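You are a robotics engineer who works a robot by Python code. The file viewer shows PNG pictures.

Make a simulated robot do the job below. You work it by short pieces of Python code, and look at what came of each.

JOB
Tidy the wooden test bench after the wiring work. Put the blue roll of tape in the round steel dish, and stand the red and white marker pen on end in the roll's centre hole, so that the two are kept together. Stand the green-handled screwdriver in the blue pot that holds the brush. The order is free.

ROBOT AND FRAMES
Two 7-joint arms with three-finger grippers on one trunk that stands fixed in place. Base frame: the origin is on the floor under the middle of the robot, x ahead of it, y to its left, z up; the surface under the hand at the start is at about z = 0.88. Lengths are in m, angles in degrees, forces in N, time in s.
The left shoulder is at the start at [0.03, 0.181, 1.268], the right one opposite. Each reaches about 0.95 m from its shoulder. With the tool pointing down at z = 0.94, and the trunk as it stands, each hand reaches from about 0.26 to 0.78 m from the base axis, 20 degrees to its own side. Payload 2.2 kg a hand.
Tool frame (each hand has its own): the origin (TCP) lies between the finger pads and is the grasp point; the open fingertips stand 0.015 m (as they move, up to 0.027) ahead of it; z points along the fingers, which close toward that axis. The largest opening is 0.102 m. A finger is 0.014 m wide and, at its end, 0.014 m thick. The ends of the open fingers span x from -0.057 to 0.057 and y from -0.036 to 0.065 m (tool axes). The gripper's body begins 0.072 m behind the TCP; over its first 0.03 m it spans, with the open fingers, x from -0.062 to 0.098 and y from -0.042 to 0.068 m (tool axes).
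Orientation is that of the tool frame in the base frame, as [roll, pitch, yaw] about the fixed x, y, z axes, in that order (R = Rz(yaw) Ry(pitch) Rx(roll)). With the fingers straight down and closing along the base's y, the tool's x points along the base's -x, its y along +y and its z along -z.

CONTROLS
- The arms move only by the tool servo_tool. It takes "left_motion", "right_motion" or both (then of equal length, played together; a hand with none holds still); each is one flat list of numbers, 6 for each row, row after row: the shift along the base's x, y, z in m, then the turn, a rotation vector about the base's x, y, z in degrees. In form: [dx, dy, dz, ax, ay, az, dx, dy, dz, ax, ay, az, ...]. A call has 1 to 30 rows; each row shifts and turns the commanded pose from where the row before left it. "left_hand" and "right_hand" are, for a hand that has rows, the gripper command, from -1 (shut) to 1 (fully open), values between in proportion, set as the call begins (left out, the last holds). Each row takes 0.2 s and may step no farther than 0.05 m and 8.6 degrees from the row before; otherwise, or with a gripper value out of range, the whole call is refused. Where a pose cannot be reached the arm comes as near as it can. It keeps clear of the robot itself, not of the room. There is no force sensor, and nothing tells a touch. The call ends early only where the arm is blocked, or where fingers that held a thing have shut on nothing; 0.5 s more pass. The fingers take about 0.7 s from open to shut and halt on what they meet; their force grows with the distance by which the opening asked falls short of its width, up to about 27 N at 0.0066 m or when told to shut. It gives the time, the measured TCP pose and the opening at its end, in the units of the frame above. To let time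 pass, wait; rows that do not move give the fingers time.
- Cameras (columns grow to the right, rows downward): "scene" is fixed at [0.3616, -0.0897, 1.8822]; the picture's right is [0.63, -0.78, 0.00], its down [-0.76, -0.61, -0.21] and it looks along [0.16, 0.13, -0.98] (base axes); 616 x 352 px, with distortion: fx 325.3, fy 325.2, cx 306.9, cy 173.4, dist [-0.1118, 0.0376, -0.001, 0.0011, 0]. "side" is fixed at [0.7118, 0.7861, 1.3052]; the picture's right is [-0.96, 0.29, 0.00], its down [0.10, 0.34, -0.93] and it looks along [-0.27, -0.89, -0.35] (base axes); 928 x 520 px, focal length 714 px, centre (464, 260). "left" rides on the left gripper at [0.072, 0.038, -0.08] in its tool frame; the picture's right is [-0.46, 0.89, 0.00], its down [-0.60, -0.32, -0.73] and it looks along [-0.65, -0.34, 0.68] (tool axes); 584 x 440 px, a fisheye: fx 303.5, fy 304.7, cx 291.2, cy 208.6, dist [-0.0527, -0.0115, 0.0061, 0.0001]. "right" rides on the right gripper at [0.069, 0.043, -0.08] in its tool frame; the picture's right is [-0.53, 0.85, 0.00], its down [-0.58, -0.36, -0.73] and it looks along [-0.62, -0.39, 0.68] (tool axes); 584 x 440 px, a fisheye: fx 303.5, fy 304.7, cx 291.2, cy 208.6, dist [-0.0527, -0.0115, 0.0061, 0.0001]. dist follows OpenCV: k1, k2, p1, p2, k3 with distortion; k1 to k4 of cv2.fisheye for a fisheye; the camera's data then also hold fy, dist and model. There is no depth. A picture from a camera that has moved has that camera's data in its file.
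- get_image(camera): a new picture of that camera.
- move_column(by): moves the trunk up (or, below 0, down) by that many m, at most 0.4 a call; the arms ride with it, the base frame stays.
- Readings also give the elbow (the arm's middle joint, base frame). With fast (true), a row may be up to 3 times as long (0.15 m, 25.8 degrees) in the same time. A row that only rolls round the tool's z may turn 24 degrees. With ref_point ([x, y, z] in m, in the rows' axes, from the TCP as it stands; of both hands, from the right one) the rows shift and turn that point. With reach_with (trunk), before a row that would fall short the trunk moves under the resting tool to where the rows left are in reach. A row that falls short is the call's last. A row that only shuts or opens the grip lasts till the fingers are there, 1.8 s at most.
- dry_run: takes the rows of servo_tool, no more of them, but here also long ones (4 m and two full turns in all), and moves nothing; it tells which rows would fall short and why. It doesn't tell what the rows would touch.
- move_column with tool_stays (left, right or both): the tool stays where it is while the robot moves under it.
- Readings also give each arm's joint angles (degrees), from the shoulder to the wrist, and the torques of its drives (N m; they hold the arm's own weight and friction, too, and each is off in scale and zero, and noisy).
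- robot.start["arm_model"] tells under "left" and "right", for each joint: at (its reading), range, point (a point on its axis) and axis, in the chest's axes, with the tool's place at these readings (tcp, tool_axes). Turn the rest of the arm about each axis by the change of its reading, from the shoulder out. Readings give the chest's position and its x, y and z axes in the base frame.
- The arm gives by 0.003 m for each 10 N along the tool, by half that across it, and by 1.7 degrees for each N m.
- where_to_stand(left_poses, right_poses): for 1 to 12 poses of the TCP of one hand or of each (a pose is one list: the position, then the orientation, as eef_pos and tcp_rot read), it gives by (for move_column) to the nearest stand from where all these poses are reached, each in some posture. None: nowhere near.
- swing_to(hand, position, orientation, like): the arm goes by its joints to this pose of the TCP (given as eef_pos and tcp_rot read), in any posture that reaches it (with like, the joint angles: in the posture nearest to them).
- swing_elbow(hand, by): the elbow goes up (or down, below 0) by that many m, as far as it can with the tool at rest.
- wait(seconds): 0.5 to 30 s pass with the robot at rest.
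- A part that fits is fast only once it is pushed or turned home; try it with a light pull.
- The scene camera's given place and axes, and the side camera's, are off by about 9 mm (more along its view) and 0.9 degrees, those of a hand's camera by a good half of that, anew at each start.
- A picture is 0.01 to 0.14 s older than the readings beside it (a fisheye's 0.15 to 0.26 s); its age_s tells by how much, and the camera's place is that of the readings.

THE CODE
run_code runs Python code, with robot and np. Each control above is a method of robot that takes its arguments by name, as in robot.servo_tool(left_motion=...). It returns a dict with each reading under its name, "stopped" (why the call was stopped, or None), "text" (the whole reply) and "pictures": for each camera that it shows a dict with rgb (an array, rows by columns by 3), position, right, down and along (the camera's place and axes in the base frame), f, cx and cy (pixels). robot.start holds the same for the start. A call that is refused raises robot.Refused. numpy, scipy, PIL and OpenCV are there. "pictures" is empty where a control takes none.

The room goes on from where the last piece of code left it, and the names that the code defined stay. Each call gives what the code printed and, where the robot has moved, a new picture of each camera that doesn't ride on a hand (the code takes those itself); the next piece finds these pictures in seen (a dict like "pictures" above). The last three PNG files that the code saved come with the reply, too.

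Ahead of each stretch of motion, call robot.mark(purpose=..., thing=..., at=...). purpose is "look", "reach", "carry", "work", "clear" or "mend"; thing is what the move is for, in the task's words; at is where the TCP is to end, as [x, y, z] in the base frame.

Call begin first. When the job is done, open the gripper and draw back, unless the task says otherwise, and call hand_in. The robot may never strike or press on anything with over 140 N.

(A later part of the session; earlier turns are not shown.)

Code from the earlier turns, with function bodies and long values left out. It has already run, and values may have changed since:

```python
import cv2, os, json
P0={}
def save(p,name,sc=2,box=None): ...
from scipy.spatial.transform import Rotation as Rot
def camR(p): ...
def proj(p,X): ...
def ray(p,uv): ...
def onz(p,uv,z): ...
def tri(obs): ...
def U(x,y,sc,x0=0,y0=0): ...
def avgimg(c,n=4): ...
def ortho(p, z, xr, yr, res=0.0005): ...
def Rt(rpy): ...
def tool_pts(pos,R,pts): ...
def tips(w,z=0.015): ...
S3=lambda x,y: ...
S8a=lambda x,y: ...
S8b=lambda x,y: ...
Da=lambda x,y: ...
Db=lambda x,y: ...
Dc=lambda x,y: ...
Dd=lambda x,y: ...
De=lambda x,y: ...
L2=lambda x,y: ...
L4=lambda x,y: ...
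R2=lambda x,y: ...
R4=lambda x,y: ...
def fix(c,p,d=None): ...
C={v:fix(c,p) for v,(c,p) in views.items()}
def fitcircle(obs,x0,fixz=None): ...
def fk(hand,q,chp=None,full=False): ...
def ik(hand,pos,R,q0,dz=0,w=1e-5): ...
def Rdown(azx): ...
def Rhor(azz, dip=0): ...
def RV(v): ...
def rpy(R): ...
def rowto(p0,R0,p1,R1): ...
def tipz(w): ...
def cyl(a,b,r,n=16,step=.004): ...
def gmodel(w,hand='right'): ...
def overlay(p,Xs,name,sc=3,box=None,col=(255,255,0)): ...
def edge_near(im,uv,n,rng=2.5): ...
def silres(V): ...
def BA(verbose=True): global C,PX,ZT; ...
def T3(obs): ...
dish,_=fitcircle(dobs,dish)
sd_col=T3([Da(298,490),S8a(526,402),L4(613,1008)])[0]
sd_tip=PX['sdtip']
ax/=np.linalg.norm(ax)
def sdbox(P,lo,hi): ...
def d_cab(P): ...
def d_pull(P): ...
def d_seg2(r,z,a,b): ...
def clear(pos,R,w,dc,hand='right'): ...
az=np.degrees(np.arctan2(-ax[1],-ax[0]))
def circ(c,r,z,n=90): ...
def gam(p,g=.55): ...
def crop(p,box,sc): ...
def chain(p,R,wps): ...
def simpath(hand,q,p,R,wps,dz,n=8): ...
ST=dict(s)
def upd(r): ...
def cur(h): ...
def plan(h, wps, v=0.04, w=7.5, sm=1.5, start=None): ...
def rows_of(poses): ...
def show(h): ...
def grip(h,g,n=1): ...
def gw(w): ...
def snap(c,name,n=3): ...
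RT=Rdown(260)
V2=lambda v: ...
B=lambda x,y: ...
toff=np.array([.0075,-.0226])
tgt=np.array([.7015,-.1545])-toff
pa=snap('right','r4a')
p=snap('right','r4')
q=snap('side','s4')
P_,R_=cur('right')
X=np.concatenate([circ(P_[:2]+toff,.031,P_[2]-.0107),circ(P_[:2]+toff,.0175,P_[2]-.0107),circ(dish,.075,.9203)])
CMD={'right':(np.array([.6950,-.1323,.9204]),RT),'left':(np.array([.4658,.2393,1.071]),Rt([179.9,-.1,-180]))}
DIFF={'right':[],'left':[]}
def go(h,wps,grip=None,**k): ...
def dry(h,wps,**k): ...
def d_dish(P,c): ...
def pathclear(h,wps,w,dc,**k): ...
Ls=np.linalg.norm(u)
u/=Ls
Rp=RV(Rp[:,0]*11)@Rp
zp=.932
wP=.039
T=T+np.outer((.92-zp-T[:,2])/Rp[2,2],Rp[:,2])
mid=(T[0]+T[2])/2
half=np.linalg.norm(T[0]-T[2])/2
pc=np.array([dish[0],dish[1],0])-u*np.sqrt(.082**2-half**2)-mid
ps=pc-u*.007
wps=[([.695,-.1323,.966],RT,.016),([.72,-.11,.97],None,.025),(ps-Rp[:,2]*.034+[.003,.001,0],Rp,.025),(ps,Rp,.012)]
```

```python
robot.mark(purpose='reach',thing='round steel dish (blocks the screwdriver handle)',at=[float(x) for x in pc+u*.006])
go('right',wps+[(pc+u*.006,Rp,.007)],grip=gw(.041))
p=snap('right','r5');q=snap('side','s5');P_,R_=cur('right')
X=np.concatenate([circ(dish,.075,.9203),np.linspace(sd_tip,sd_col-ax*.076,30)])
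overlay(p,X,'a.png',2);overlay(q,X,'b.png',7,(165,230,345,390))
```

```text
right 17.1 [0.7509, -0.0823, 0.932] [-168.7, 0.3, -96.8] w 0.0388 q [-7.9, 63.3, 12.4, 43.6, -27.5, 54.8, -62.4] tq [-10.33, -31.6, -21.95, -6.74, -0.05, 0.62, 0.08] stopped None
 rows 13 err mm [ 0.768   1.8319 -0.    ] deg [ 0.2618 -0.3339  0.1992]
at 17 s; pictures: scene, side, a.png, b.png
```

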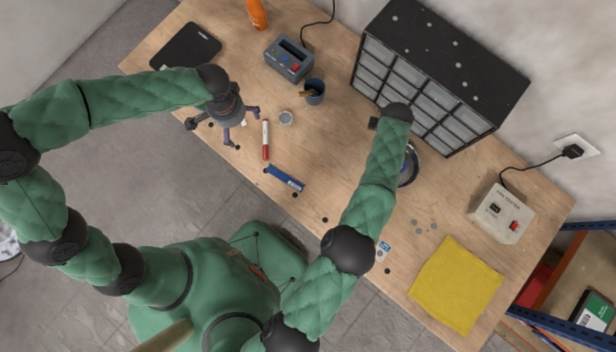

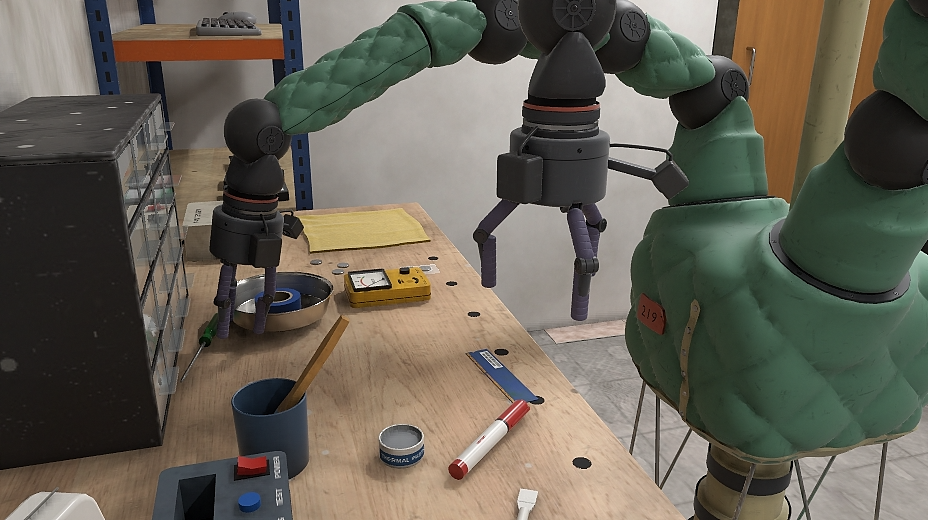

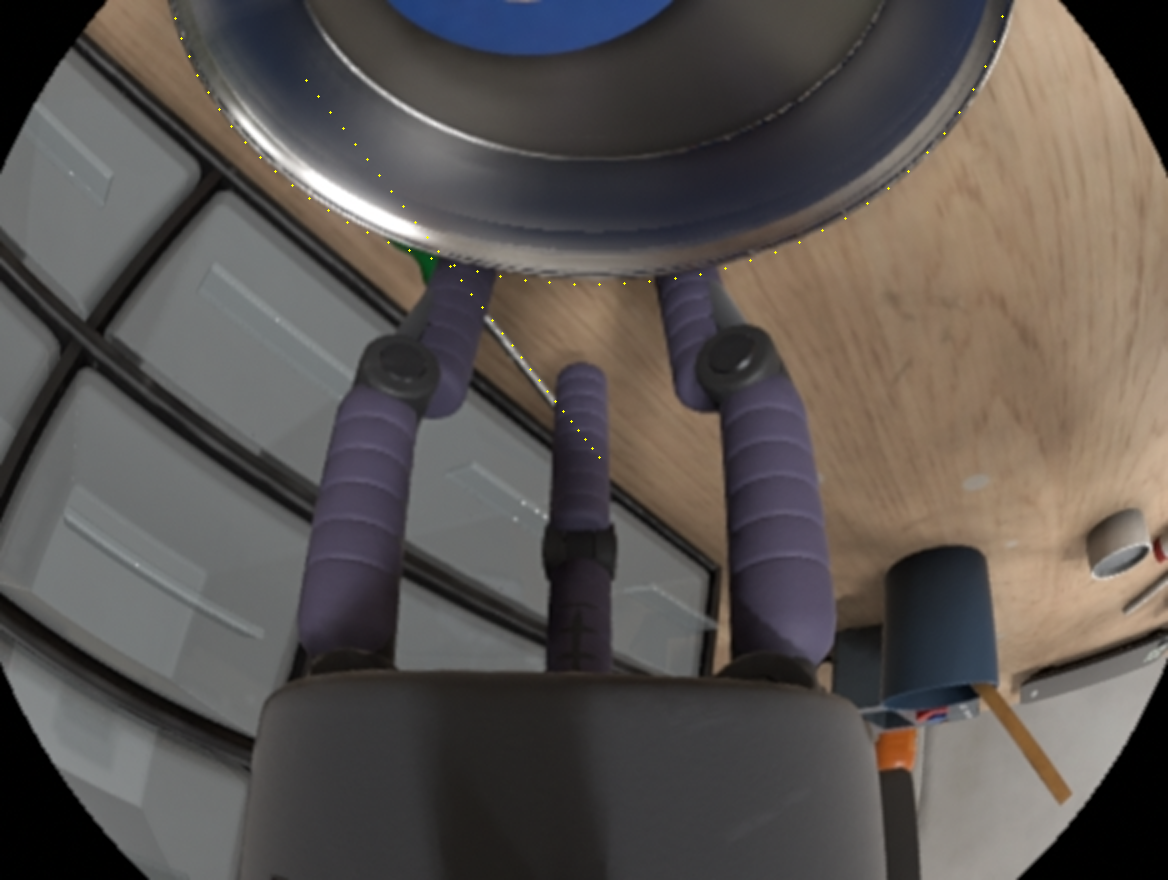

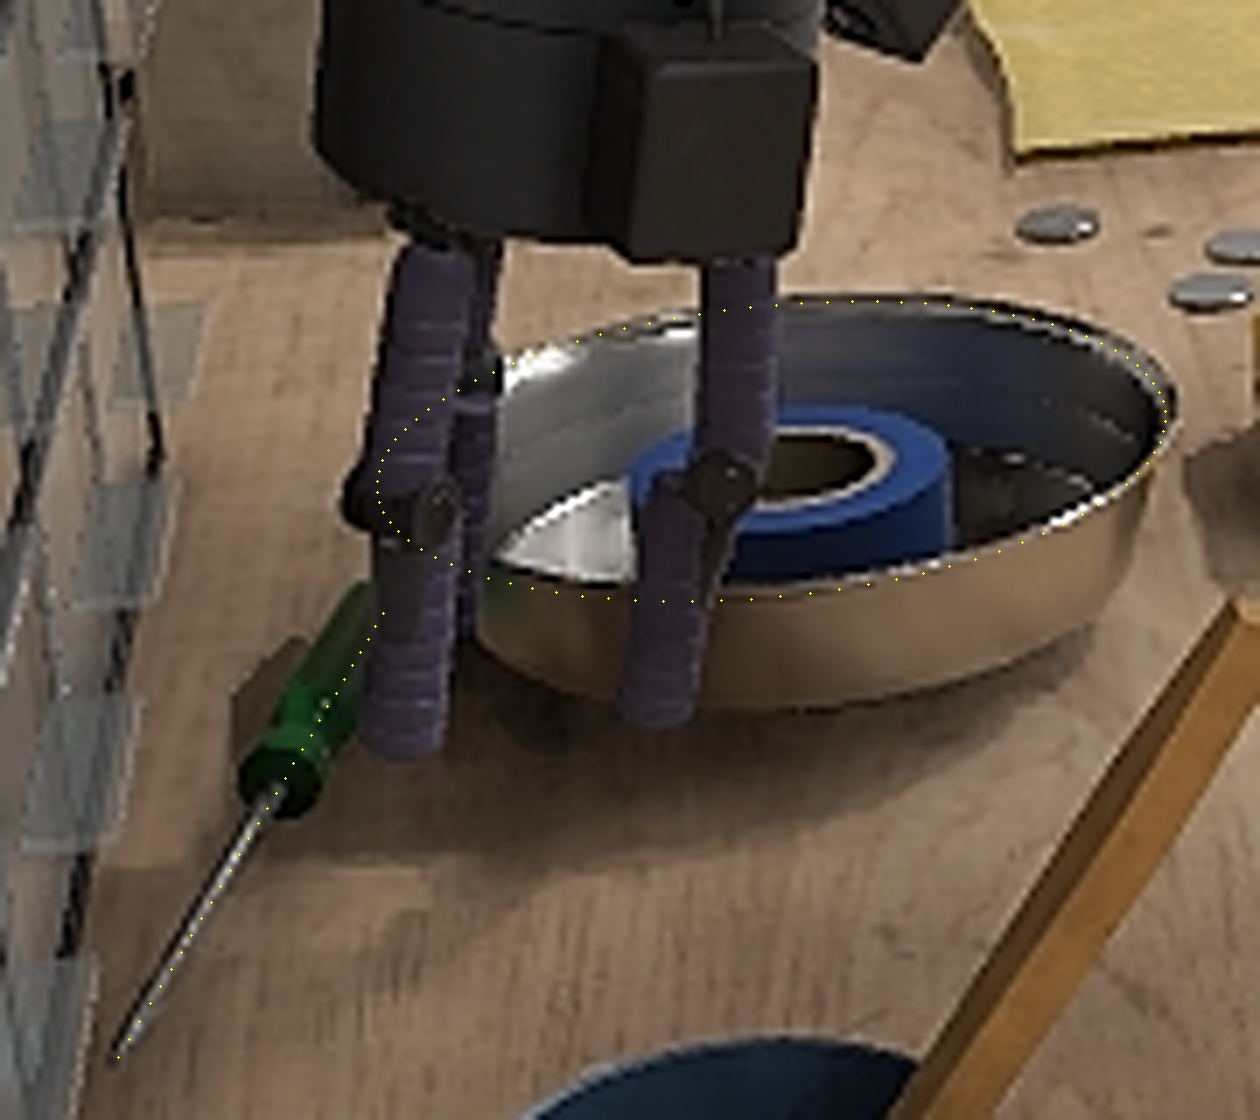

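```python
pe=pc+u*.046
robot.mark(purpose='work',thing='round steel dish (slide it off the screwdriver handle)',at=[float(x) for x in pe])
go('right',[(pe,Rp,.009)])
dish2=dish[:2]+u[:2]*.044
p=snap('right','r6');q=snap('side','s6')
X=np.concatenate([circ(dish2,.075,.9203),np.linspace(sd_tip,sd_col-ax*.076,30)])
overlay(p,X,'a.png',2);overlay(q,X,'b.png',6,(165,230,385,390))
```

```text
right 18.6 [0.7264, -0.1158, 0.9318] [-168.9, 0.2, -97.0] w 0.0388 q [-5.4, 55.0, 16.9, 52.0, -29.0, 49.9, -61.9] tq [-9.29, -30.48, -21.77, -6.6, -0.23, 0.43, 0.05] stopped None
 rows 6 err mm [-0.3123  0.7591 -0.2   ] deg [ 0.1863 -0.1236 -0.0002]
at 19 s; pictures: scene, side, a.png, b.png
```

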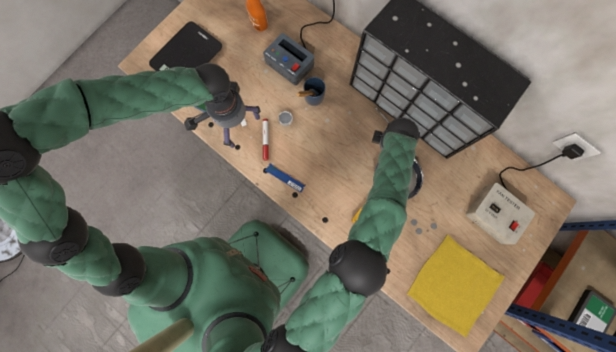

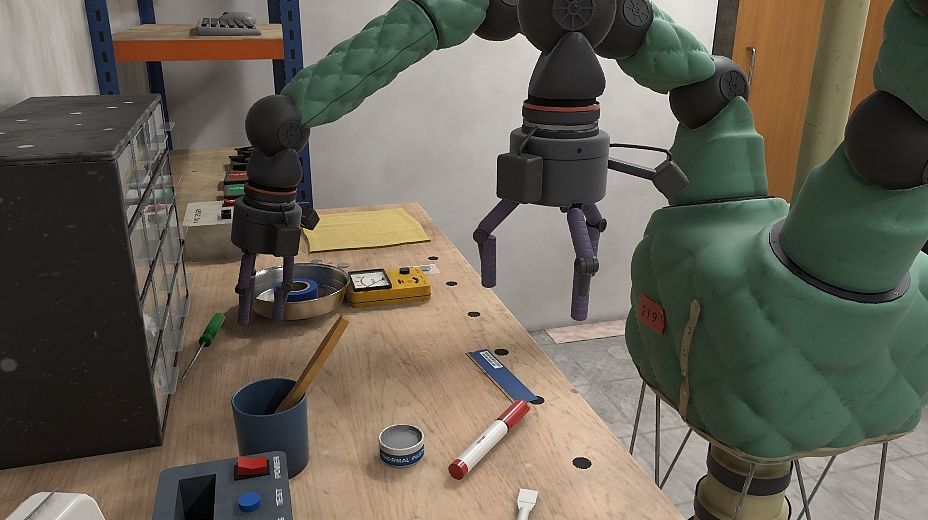

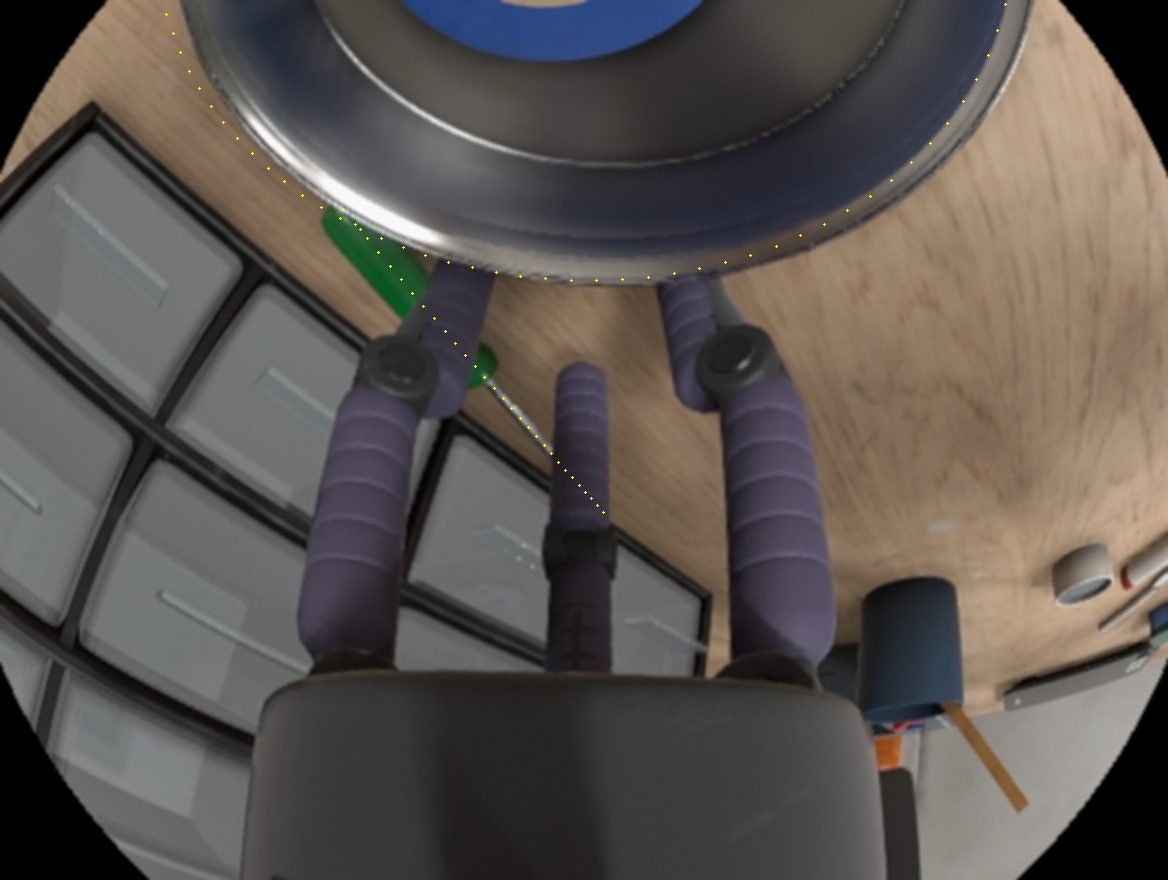

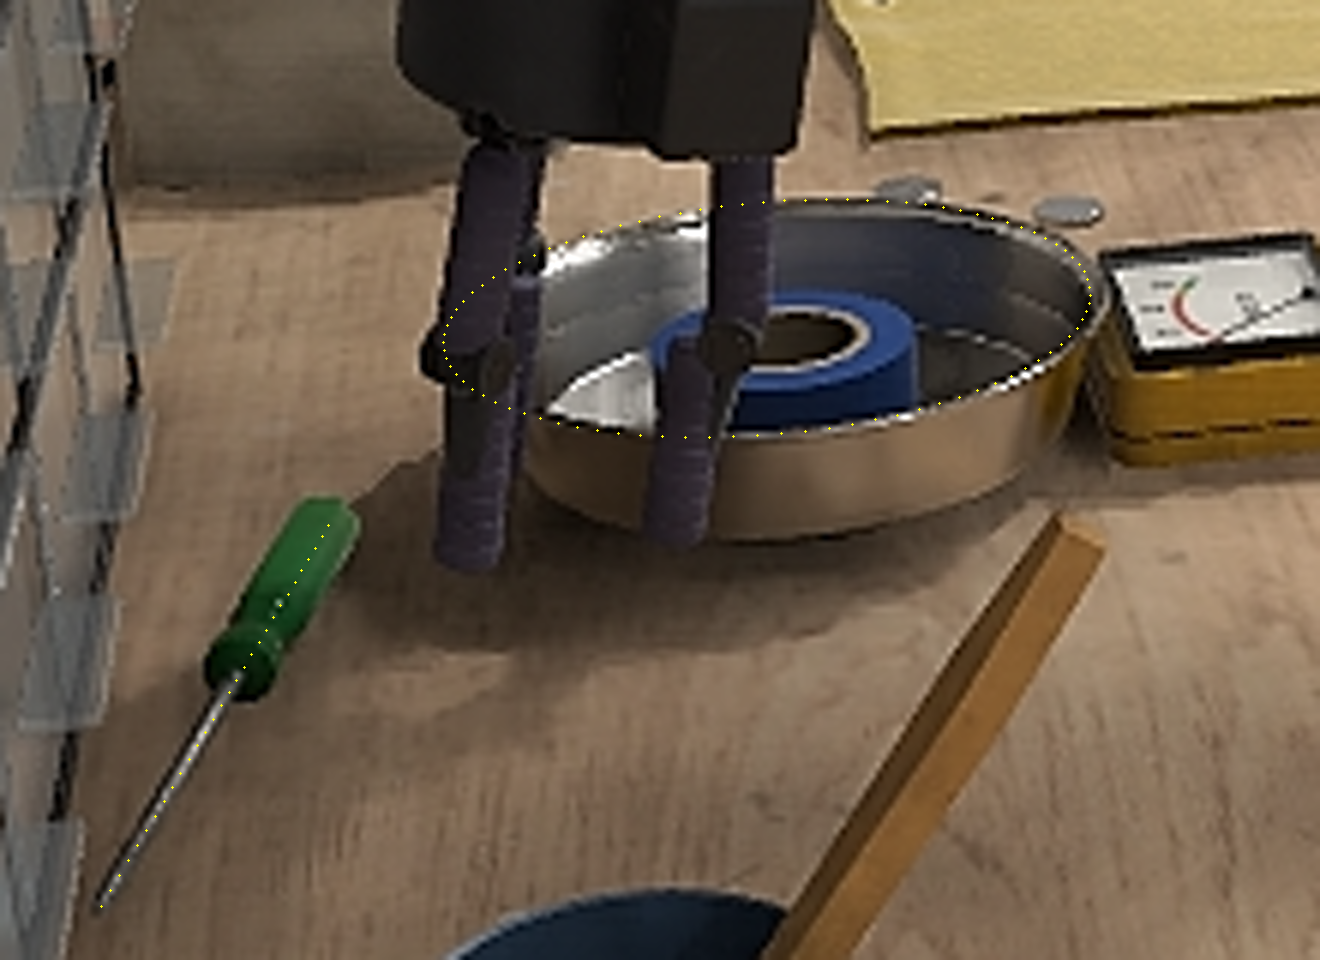

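```python
A=V2('r6');B=lambda x,y:('s6',U(x,y,6,165,230))
o,e=fitcircle([A(181,5),A(212,82),A(280,165),A(400,243),A(600,285),A(800,243),A(950,160),A(1030,20),B(1112,295),B(840,199),B(640,222),B(620,437),B(820,431),B(1000,393)],[.67,-.19,.92,.075]);print(o,e,np.linalg.norm(o[:2]-dish[:2]));dish2=o[:2]
a=P0['side']['rgb'][262:312,355:435].astype(np.float32).mean(2);b=C['s6']['rgb'][262:312,355:435].astype(np.float32).mean(2);print('meter shift',cv2.phaseCorrelate(a,b))
def sdpose(along,tilt,c,d,shift=0):
    R=Rdown(az);R=RV(R[:,0]*tilt)@R
    return sd_col*[1,1,0]+[0,0,ZT+.0078]-ax*along+Rdown(az)[:,1]*shift-R@np.array([0,c,.027-d]),R
for along in (.044,.048):
  for tilt in (13,15):
    pos,R=sdpose(along,tilt,.005,0.0);print(along,tilt,pos,clear(pos,R,.039,dish2))
# pulls in the hand picture
Xp=np.concatenate([np.linspace([.8115,y-.029,z],[.8115,y+.029,z],12) for y in (.067,-.031,-.129,-.227) for z in (.923,.9965)])
overlay(C['r5'],Xp,'a.png',3,(0,0,400,400));overlay(C['s6'],Xp,'b.png',6,(100,240,240,420))
```

```text
[ 0.6721 -0.1869  0.9204  0.0754] [-1.4161 -0.3223  0.5394  1.8609  1.0837 -3.7028  1.2988  0.43    0.3677  0.212   0.5985  0.5198 -0.5424  0.1506] 0.044420044390655326
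meter shift ((0.004250921783281569, 0.019489122591661356), 0.9867797387838364)
0.044 13 [ 0.7855 -0.1358  0.914 ] {'cab': ('f1', np.float64(12.7)), 'pull': ('body', np.float64(1.0)), 'dish': ('k0', np.float64(12.6)), 'table': ('f0', np.float64(1.4))}
0.044 15 [ 0.7845 -0.1356  0.9139] {'cab': ('f1', np.float64(12.9)), 'pull': ('f1', np.float64(3.0)), 'dish': ('k0', np.float64(11.1)), 'table': ('f0', np.float64(0.4))}
0.048 13 [ 0.7846 -0.1397  0.914 ] {'cab': ('f1', np.float64(13.6)), 'pull': ('body', np.float64(1.8)), 'dish': ('k0', np.float64(9.8)), 'table': ('f0', np.float64(1.4))}
0.048 15 [ 0.7837 -0.1395  0.9139] {'cab': ('f1', np.float64(13.8)), 'pull': ('f1', np.float64(3.8)), 'dish': ('k0', np.float64(8.4)), 'table': ('f0', np.float64(0.4))}
at 19 s; pictures: a.png, b.png
```

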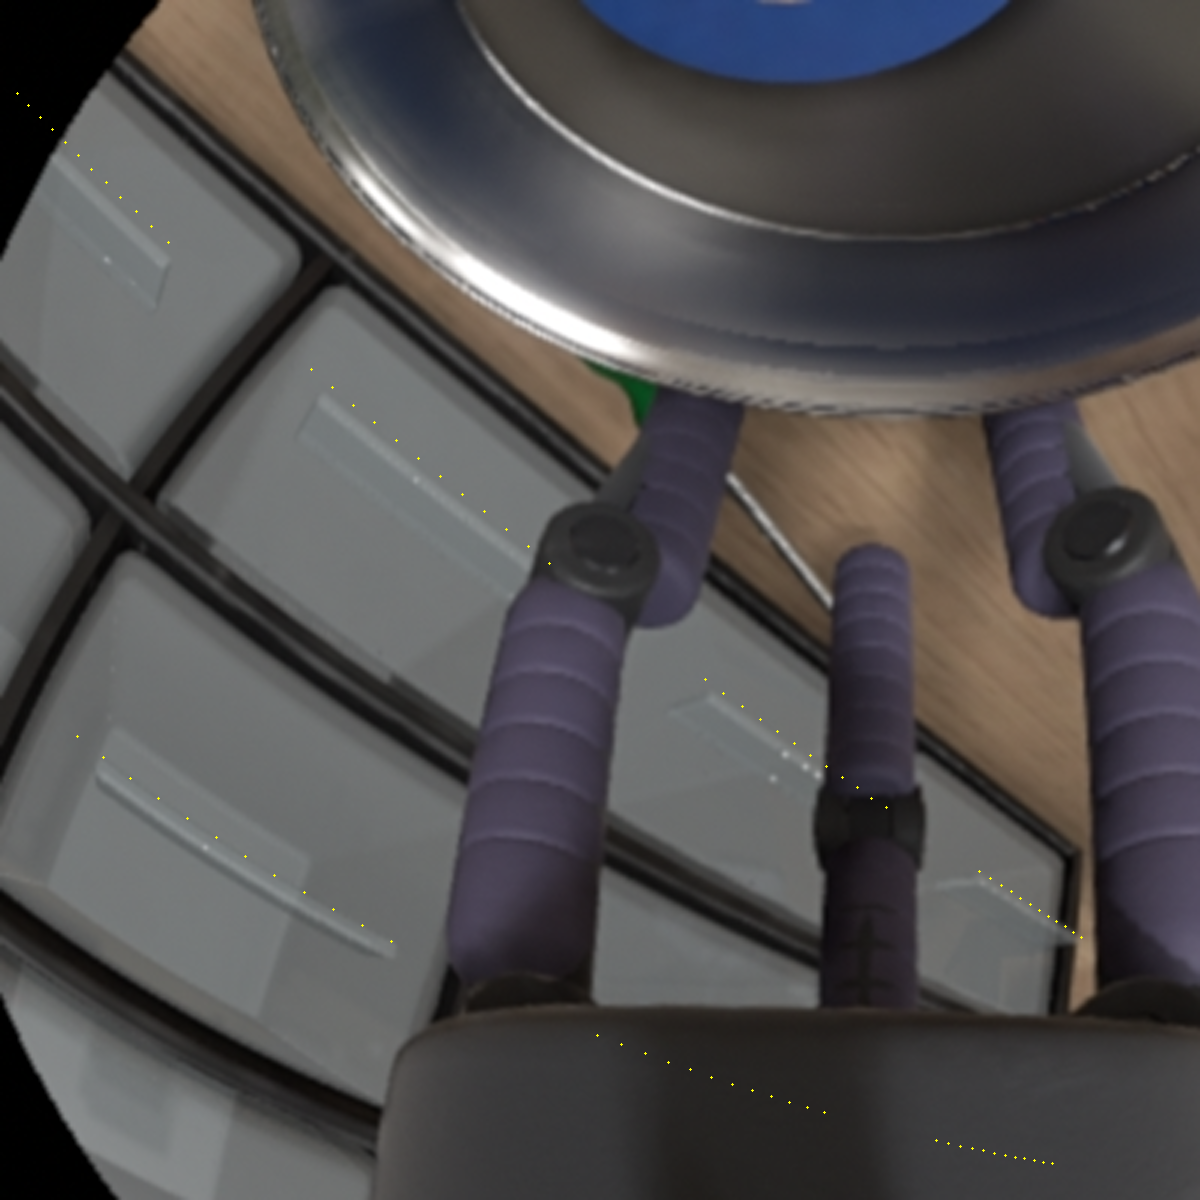

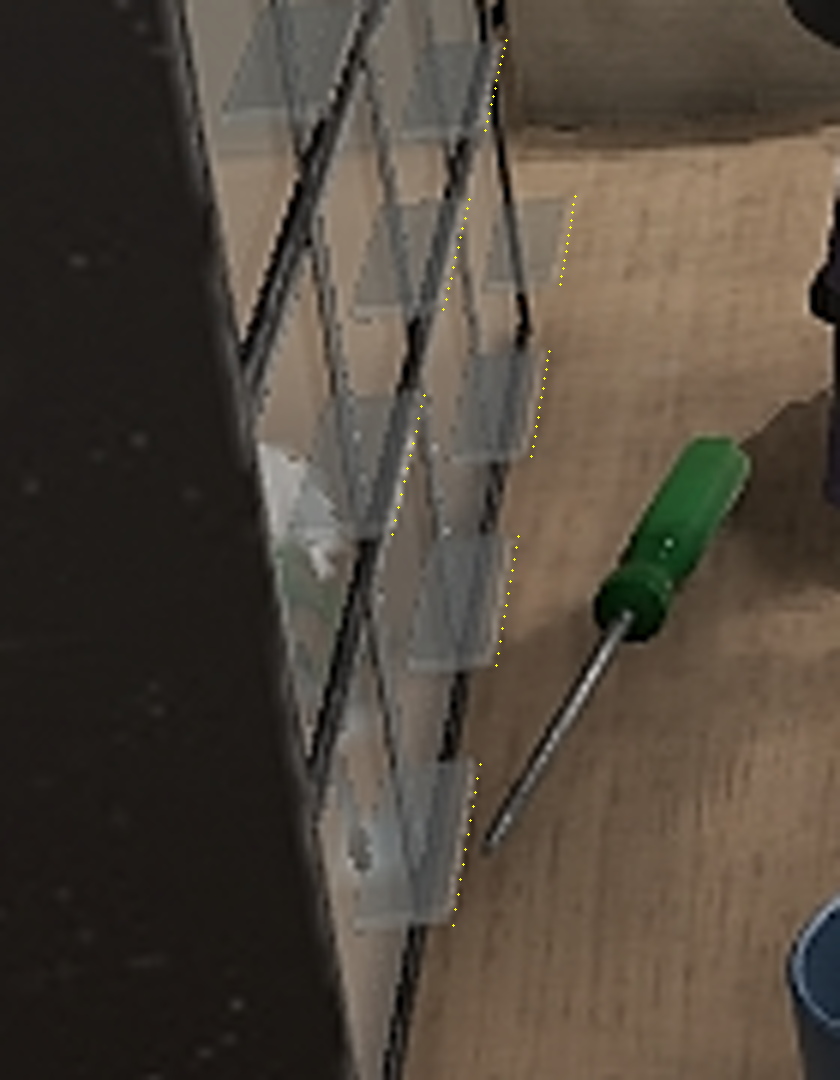

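```python
def d_pull(P): return np.min([sdbox(P,[.8128,y-.028,z-.002],[.83,y+.028,z+.002]) for y in (.067,-.031,-.129,-.227) for z in (.923,.9965,1.07,1.1435)],0)
pg,Rg=sdpose(.047,14,.005,0.0);ph=pg-Rg[:,2]*.013+Rg[:,1]*.001
wps=[([.752,-.119,.932],None,.018),(ph,Rg,.012)]
n,b=pathclear('right',wps,.039,dish2);print(n,b,clear(pg,Rg,.039,dish2))
assert b['pull'][1]>3
robot.mark(purpose='reach',thing='green-handled screwdriver',at=[float(x) for x in pg])
go('right',wps)
p=snap('right','r7');q=snap('side','s7');P_,R_=cur('right')
def tipring(P,R,w,z=None):
    z=tipz(w) if z is None else z
    return tool_pts(P,R,np.concatenate([circ(t,.007,z,24) for t in tips(w)]))
X=np.concatenate([np.linspace(sd_tip,sd_col-ax*.076,30),tipring(*CMD['right'],.0388)])
overlay(p,X,'a.png',3,(60,0,460,380));overlay(q,X,'b.png',7,(140,190,300,390))
```

```text
6 {'cab': ('f1', 17.5), 'pull': ('f1', 5.6), 'dish': ('f0', -0.9), 'table': ('f0', 13.3)} {'cab': ('f1', np.float64(13.4)), 'pull': ('f1', np.float64(4.5)), 'dish': ('k0', np.float64(9.8)), 'table': ('f0', np.float64(0.9))}
right 20.8 [0.7785, -0.1371, 0.9263] [-165.8, 0.1, -102.3] w 0.039 q [-3.8, 66.9, 9.8, 38.7, -28.8, 54.6, -61.6] tq [-13.08, -33.87, -23.97, -8.38, 0.0, -0.42, 0.08] stopped None
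 rows 6 err mm [-1.8324  0.617  -0.0473] deg [ 0.0546 -0.2168  0.2711]
at 21 s; pictures: scene, side, a.png, b.png
```

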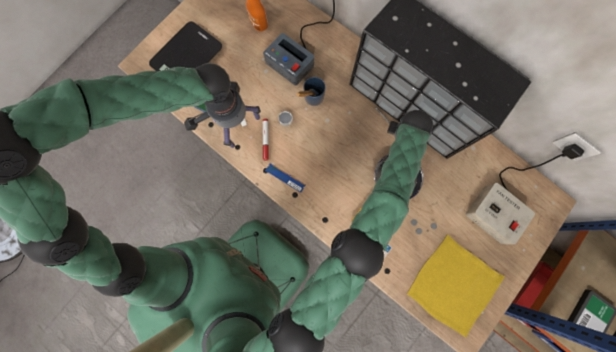

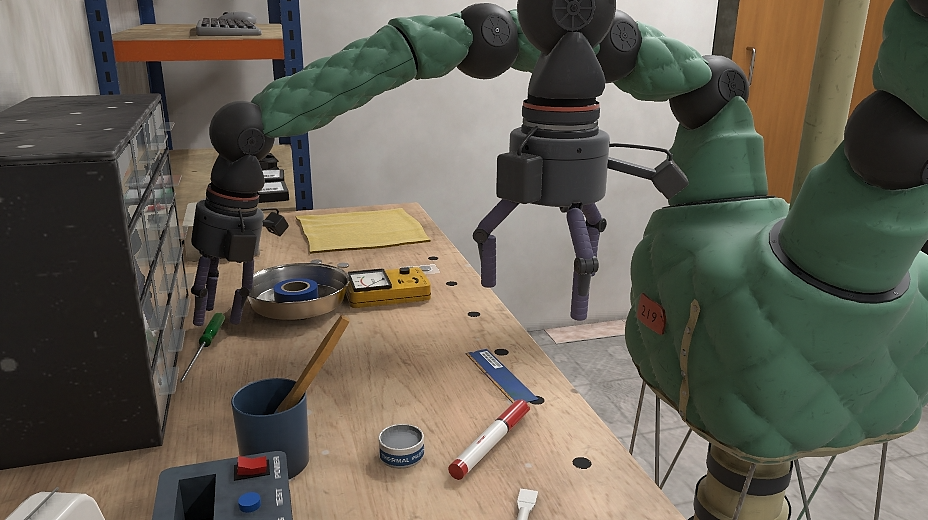

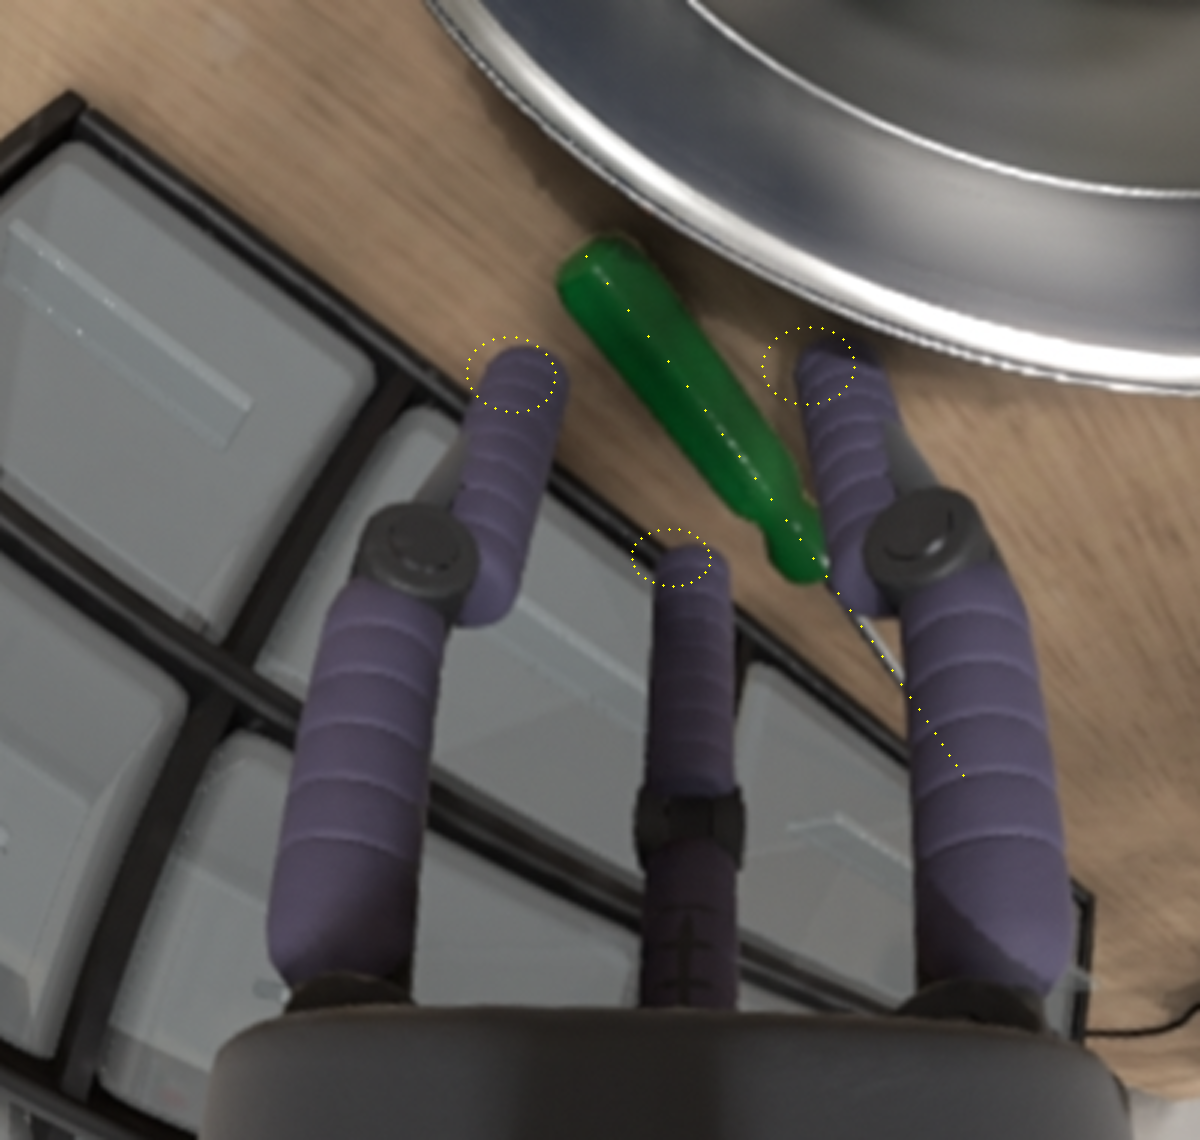

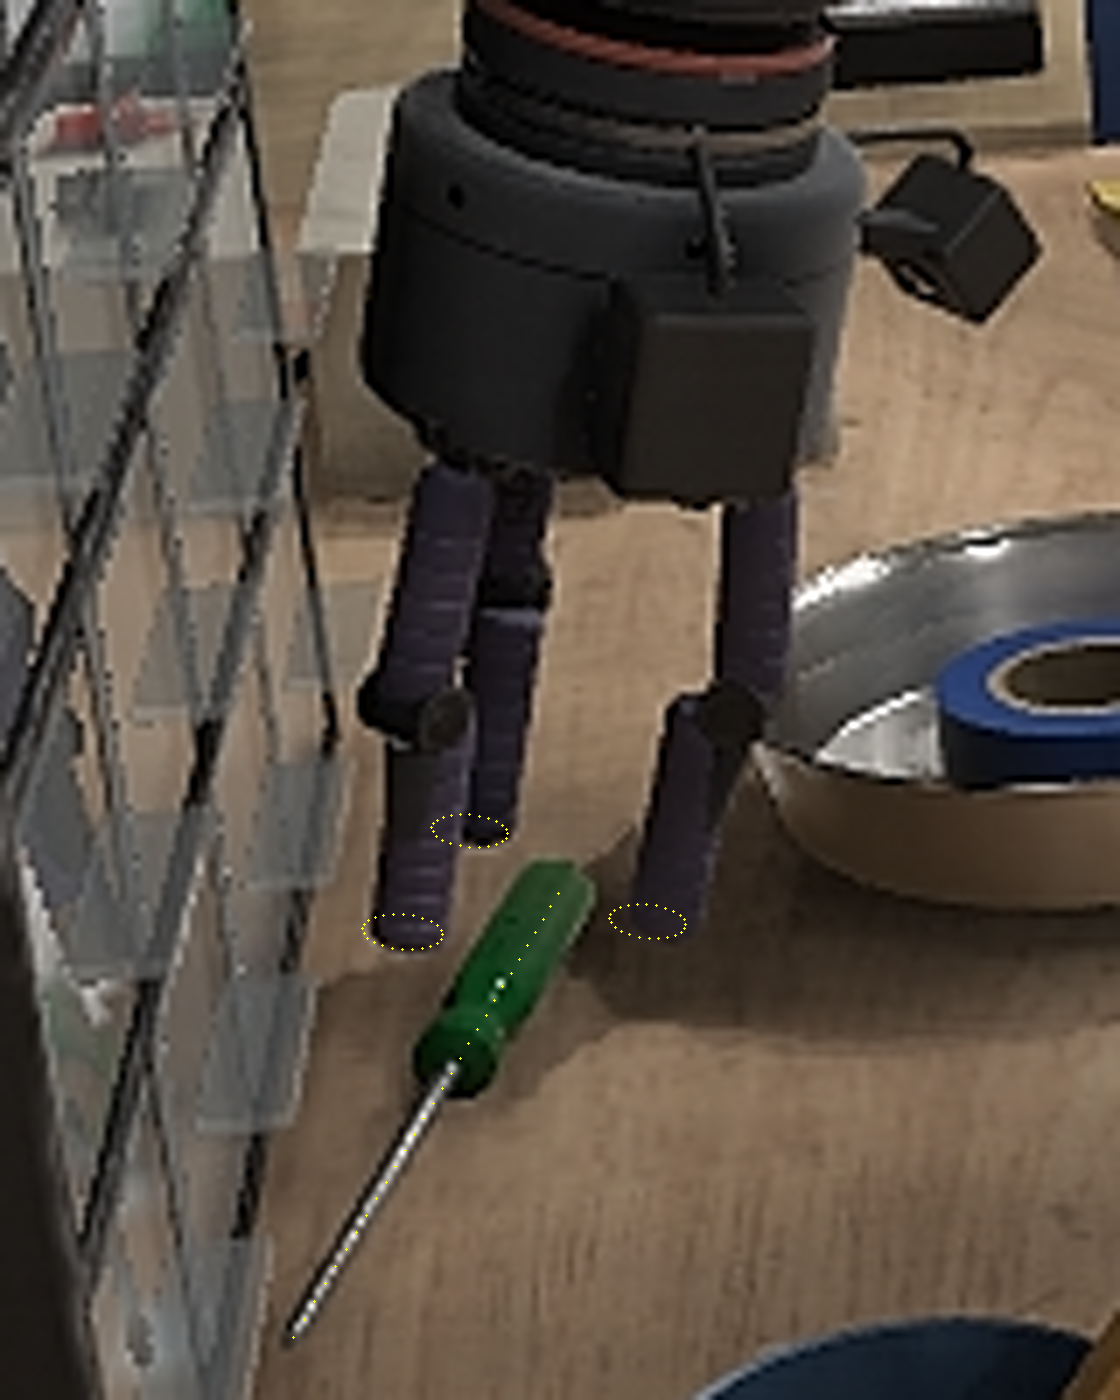

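```python
bias=np.array([.0013,-.0003,0])
pg2,Rg2=sdpose(.047,7.5,.0047,0.0,shift=.012)
pg2[2]-=clear(pg2,Rg2,.031,dish2)['table'][1]/1000-.0004
print(pg2,clear(pg2,Rg2,.031,dish2))
print(pathclear('right',[(pg2,Rg2,.005)],.036,dish2,start=(pg,Rg)))
dry('right',[(pg+bias,Rg,.007),(pg2+bias*.5,Rg2,.005)])
go('right',[(pg+bias,Rg,.007)])
q=snap('side','s8');save(q,'c.png',9,(150,270,280,390))
go('right',[(pg2+bias*.5,Rg2,.005)],grip=gw(.032))
p=snap('right','r9');q=snap('side','s9')
save(p,'a.png',3,(60,0,460,380));overlay(q,tipring(*cur('right'),ST['right_gripper_width']),'b.png',9,(150,270,280,390))
```

```text
[ 0.7754 -0.1366  0.9097] {'cab': ('body', np.float64(20.7)), 'pull': ('body', np.float64(6.1)), 'dish': ('k0', np.float64(8.2)), 'table': ('f0', np.float64(0.4))}
(4, {'cab': ('f1', 15.0), 'pull': ('body', 4.9), 'dish': ('k0', 6.7), 'table': ('f0', -0.1)})
every row is in reach
right 21.7 [0.7836, -0.1384, 0.915] [-165.9, 0.1, -102.3] w 0.039 q [-3.3, 69.8, 8.6, 36.3, -28.4, 55.1, -62.4] tq [-12.47, -32.64, -24.24, -8.64, 0.11, -0.57, -0.01] stopped None
 rows 4 err mm [-2.049   0.5127  1.0247] deg [ 0.0761 -0.1192  0.2712]
right 22.9 [0.777, -0.1366, 0.9099] [-172.0, 0.0, -102.4] w 0.0305 q [-3.1, 77.6, 2.5, 29.3, -24.1, 65.4, -66.8] tq [-12.03, -30.65, -22.11, -6.94, 0.38, 0.44, -0.01] stopped None
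 rows 4 err mm [0.9648 0.1638 0.2498] deg [-0.1081 -0.4882  0.1713]
at 23 s; pictures: scene, side, c.png, a.png, b.png
```

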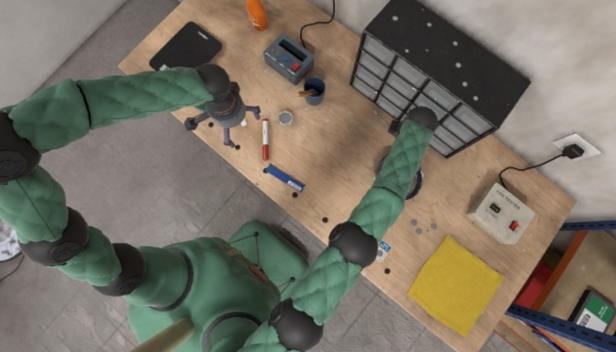

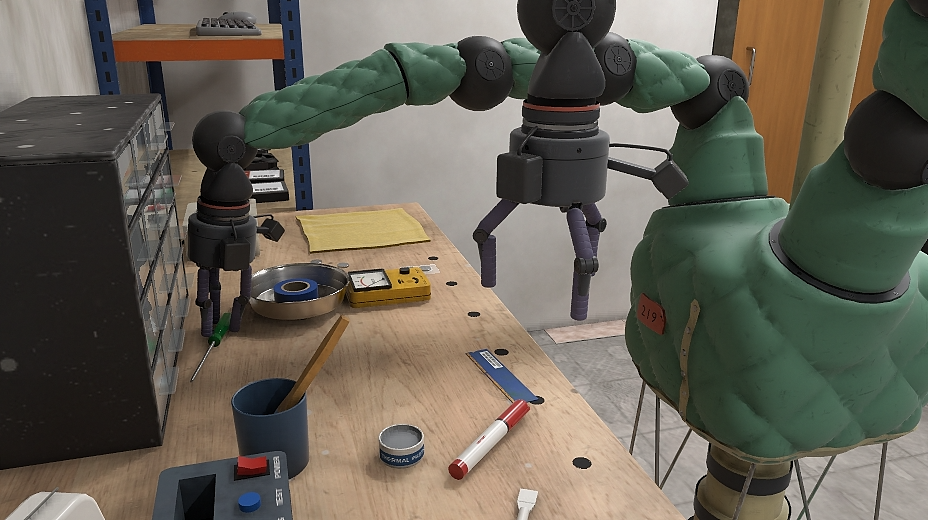

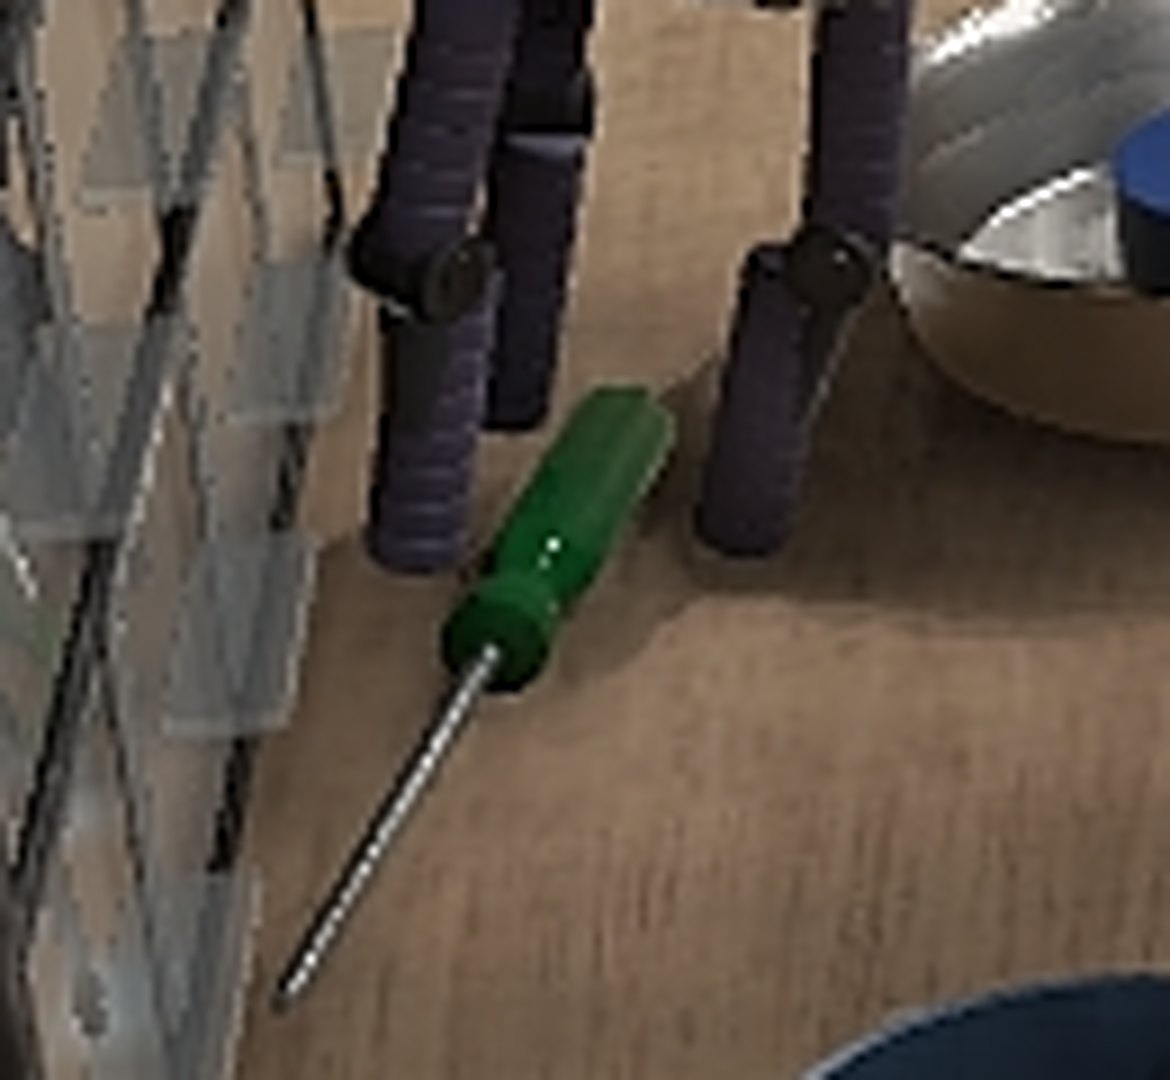

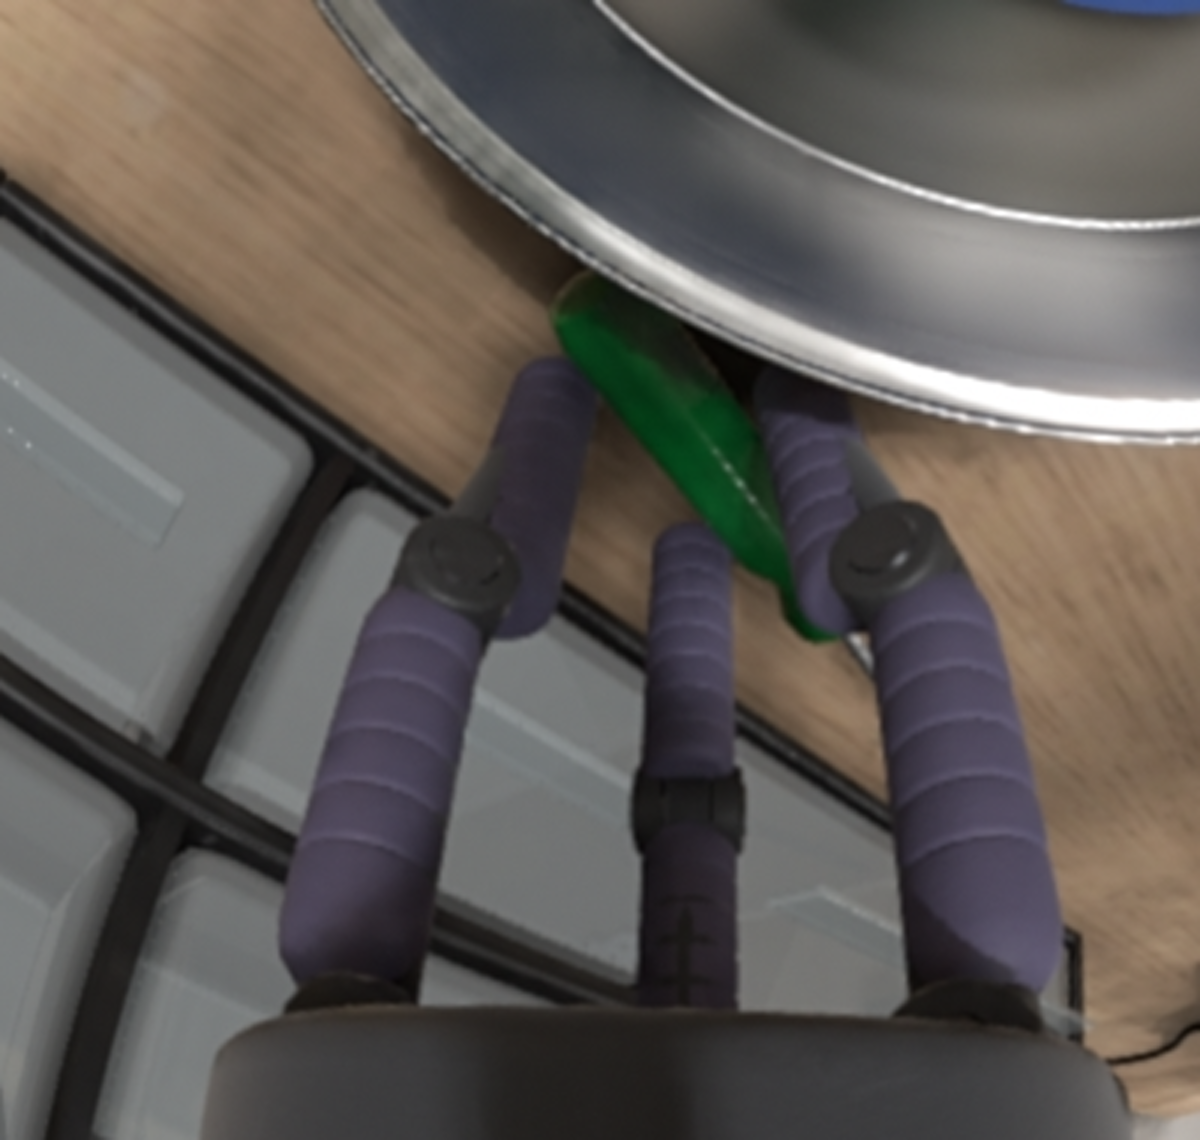

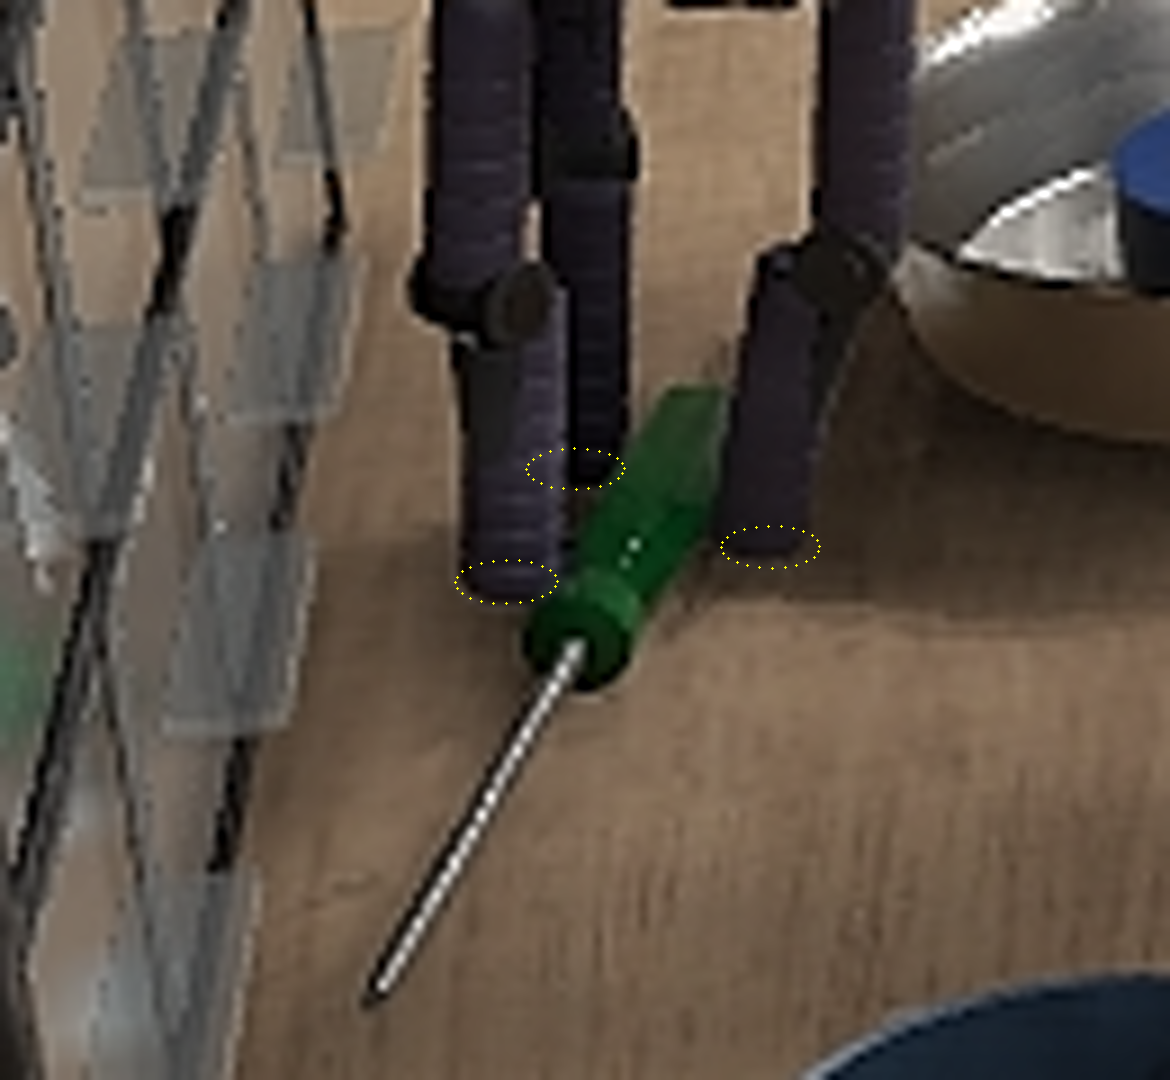

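```python
grip('right',gw(.0215))
p=snap('right','r10');q=snap('side','s10')
save(p,'a.png',3,(60,0,460,380));overlay(q,tipring(*cur('right'),ST['right_gripper_width']),'b.png',9,(150,270,280,390))
```

```text
right 23.8 [0.7757, -0.1364, 0.9112] [-172.2, 0.1, -102.3] w 0.0229 q [-3.1, 77.3, 2.6, 29.6, -24.1, 65.3, -66.7] tq [-12.49, -30.92, -22.11, -7.72, 0.24, -0.03, 0.02] stopped None
at 24 s; pictures: scene, side, a.png, b.png
```

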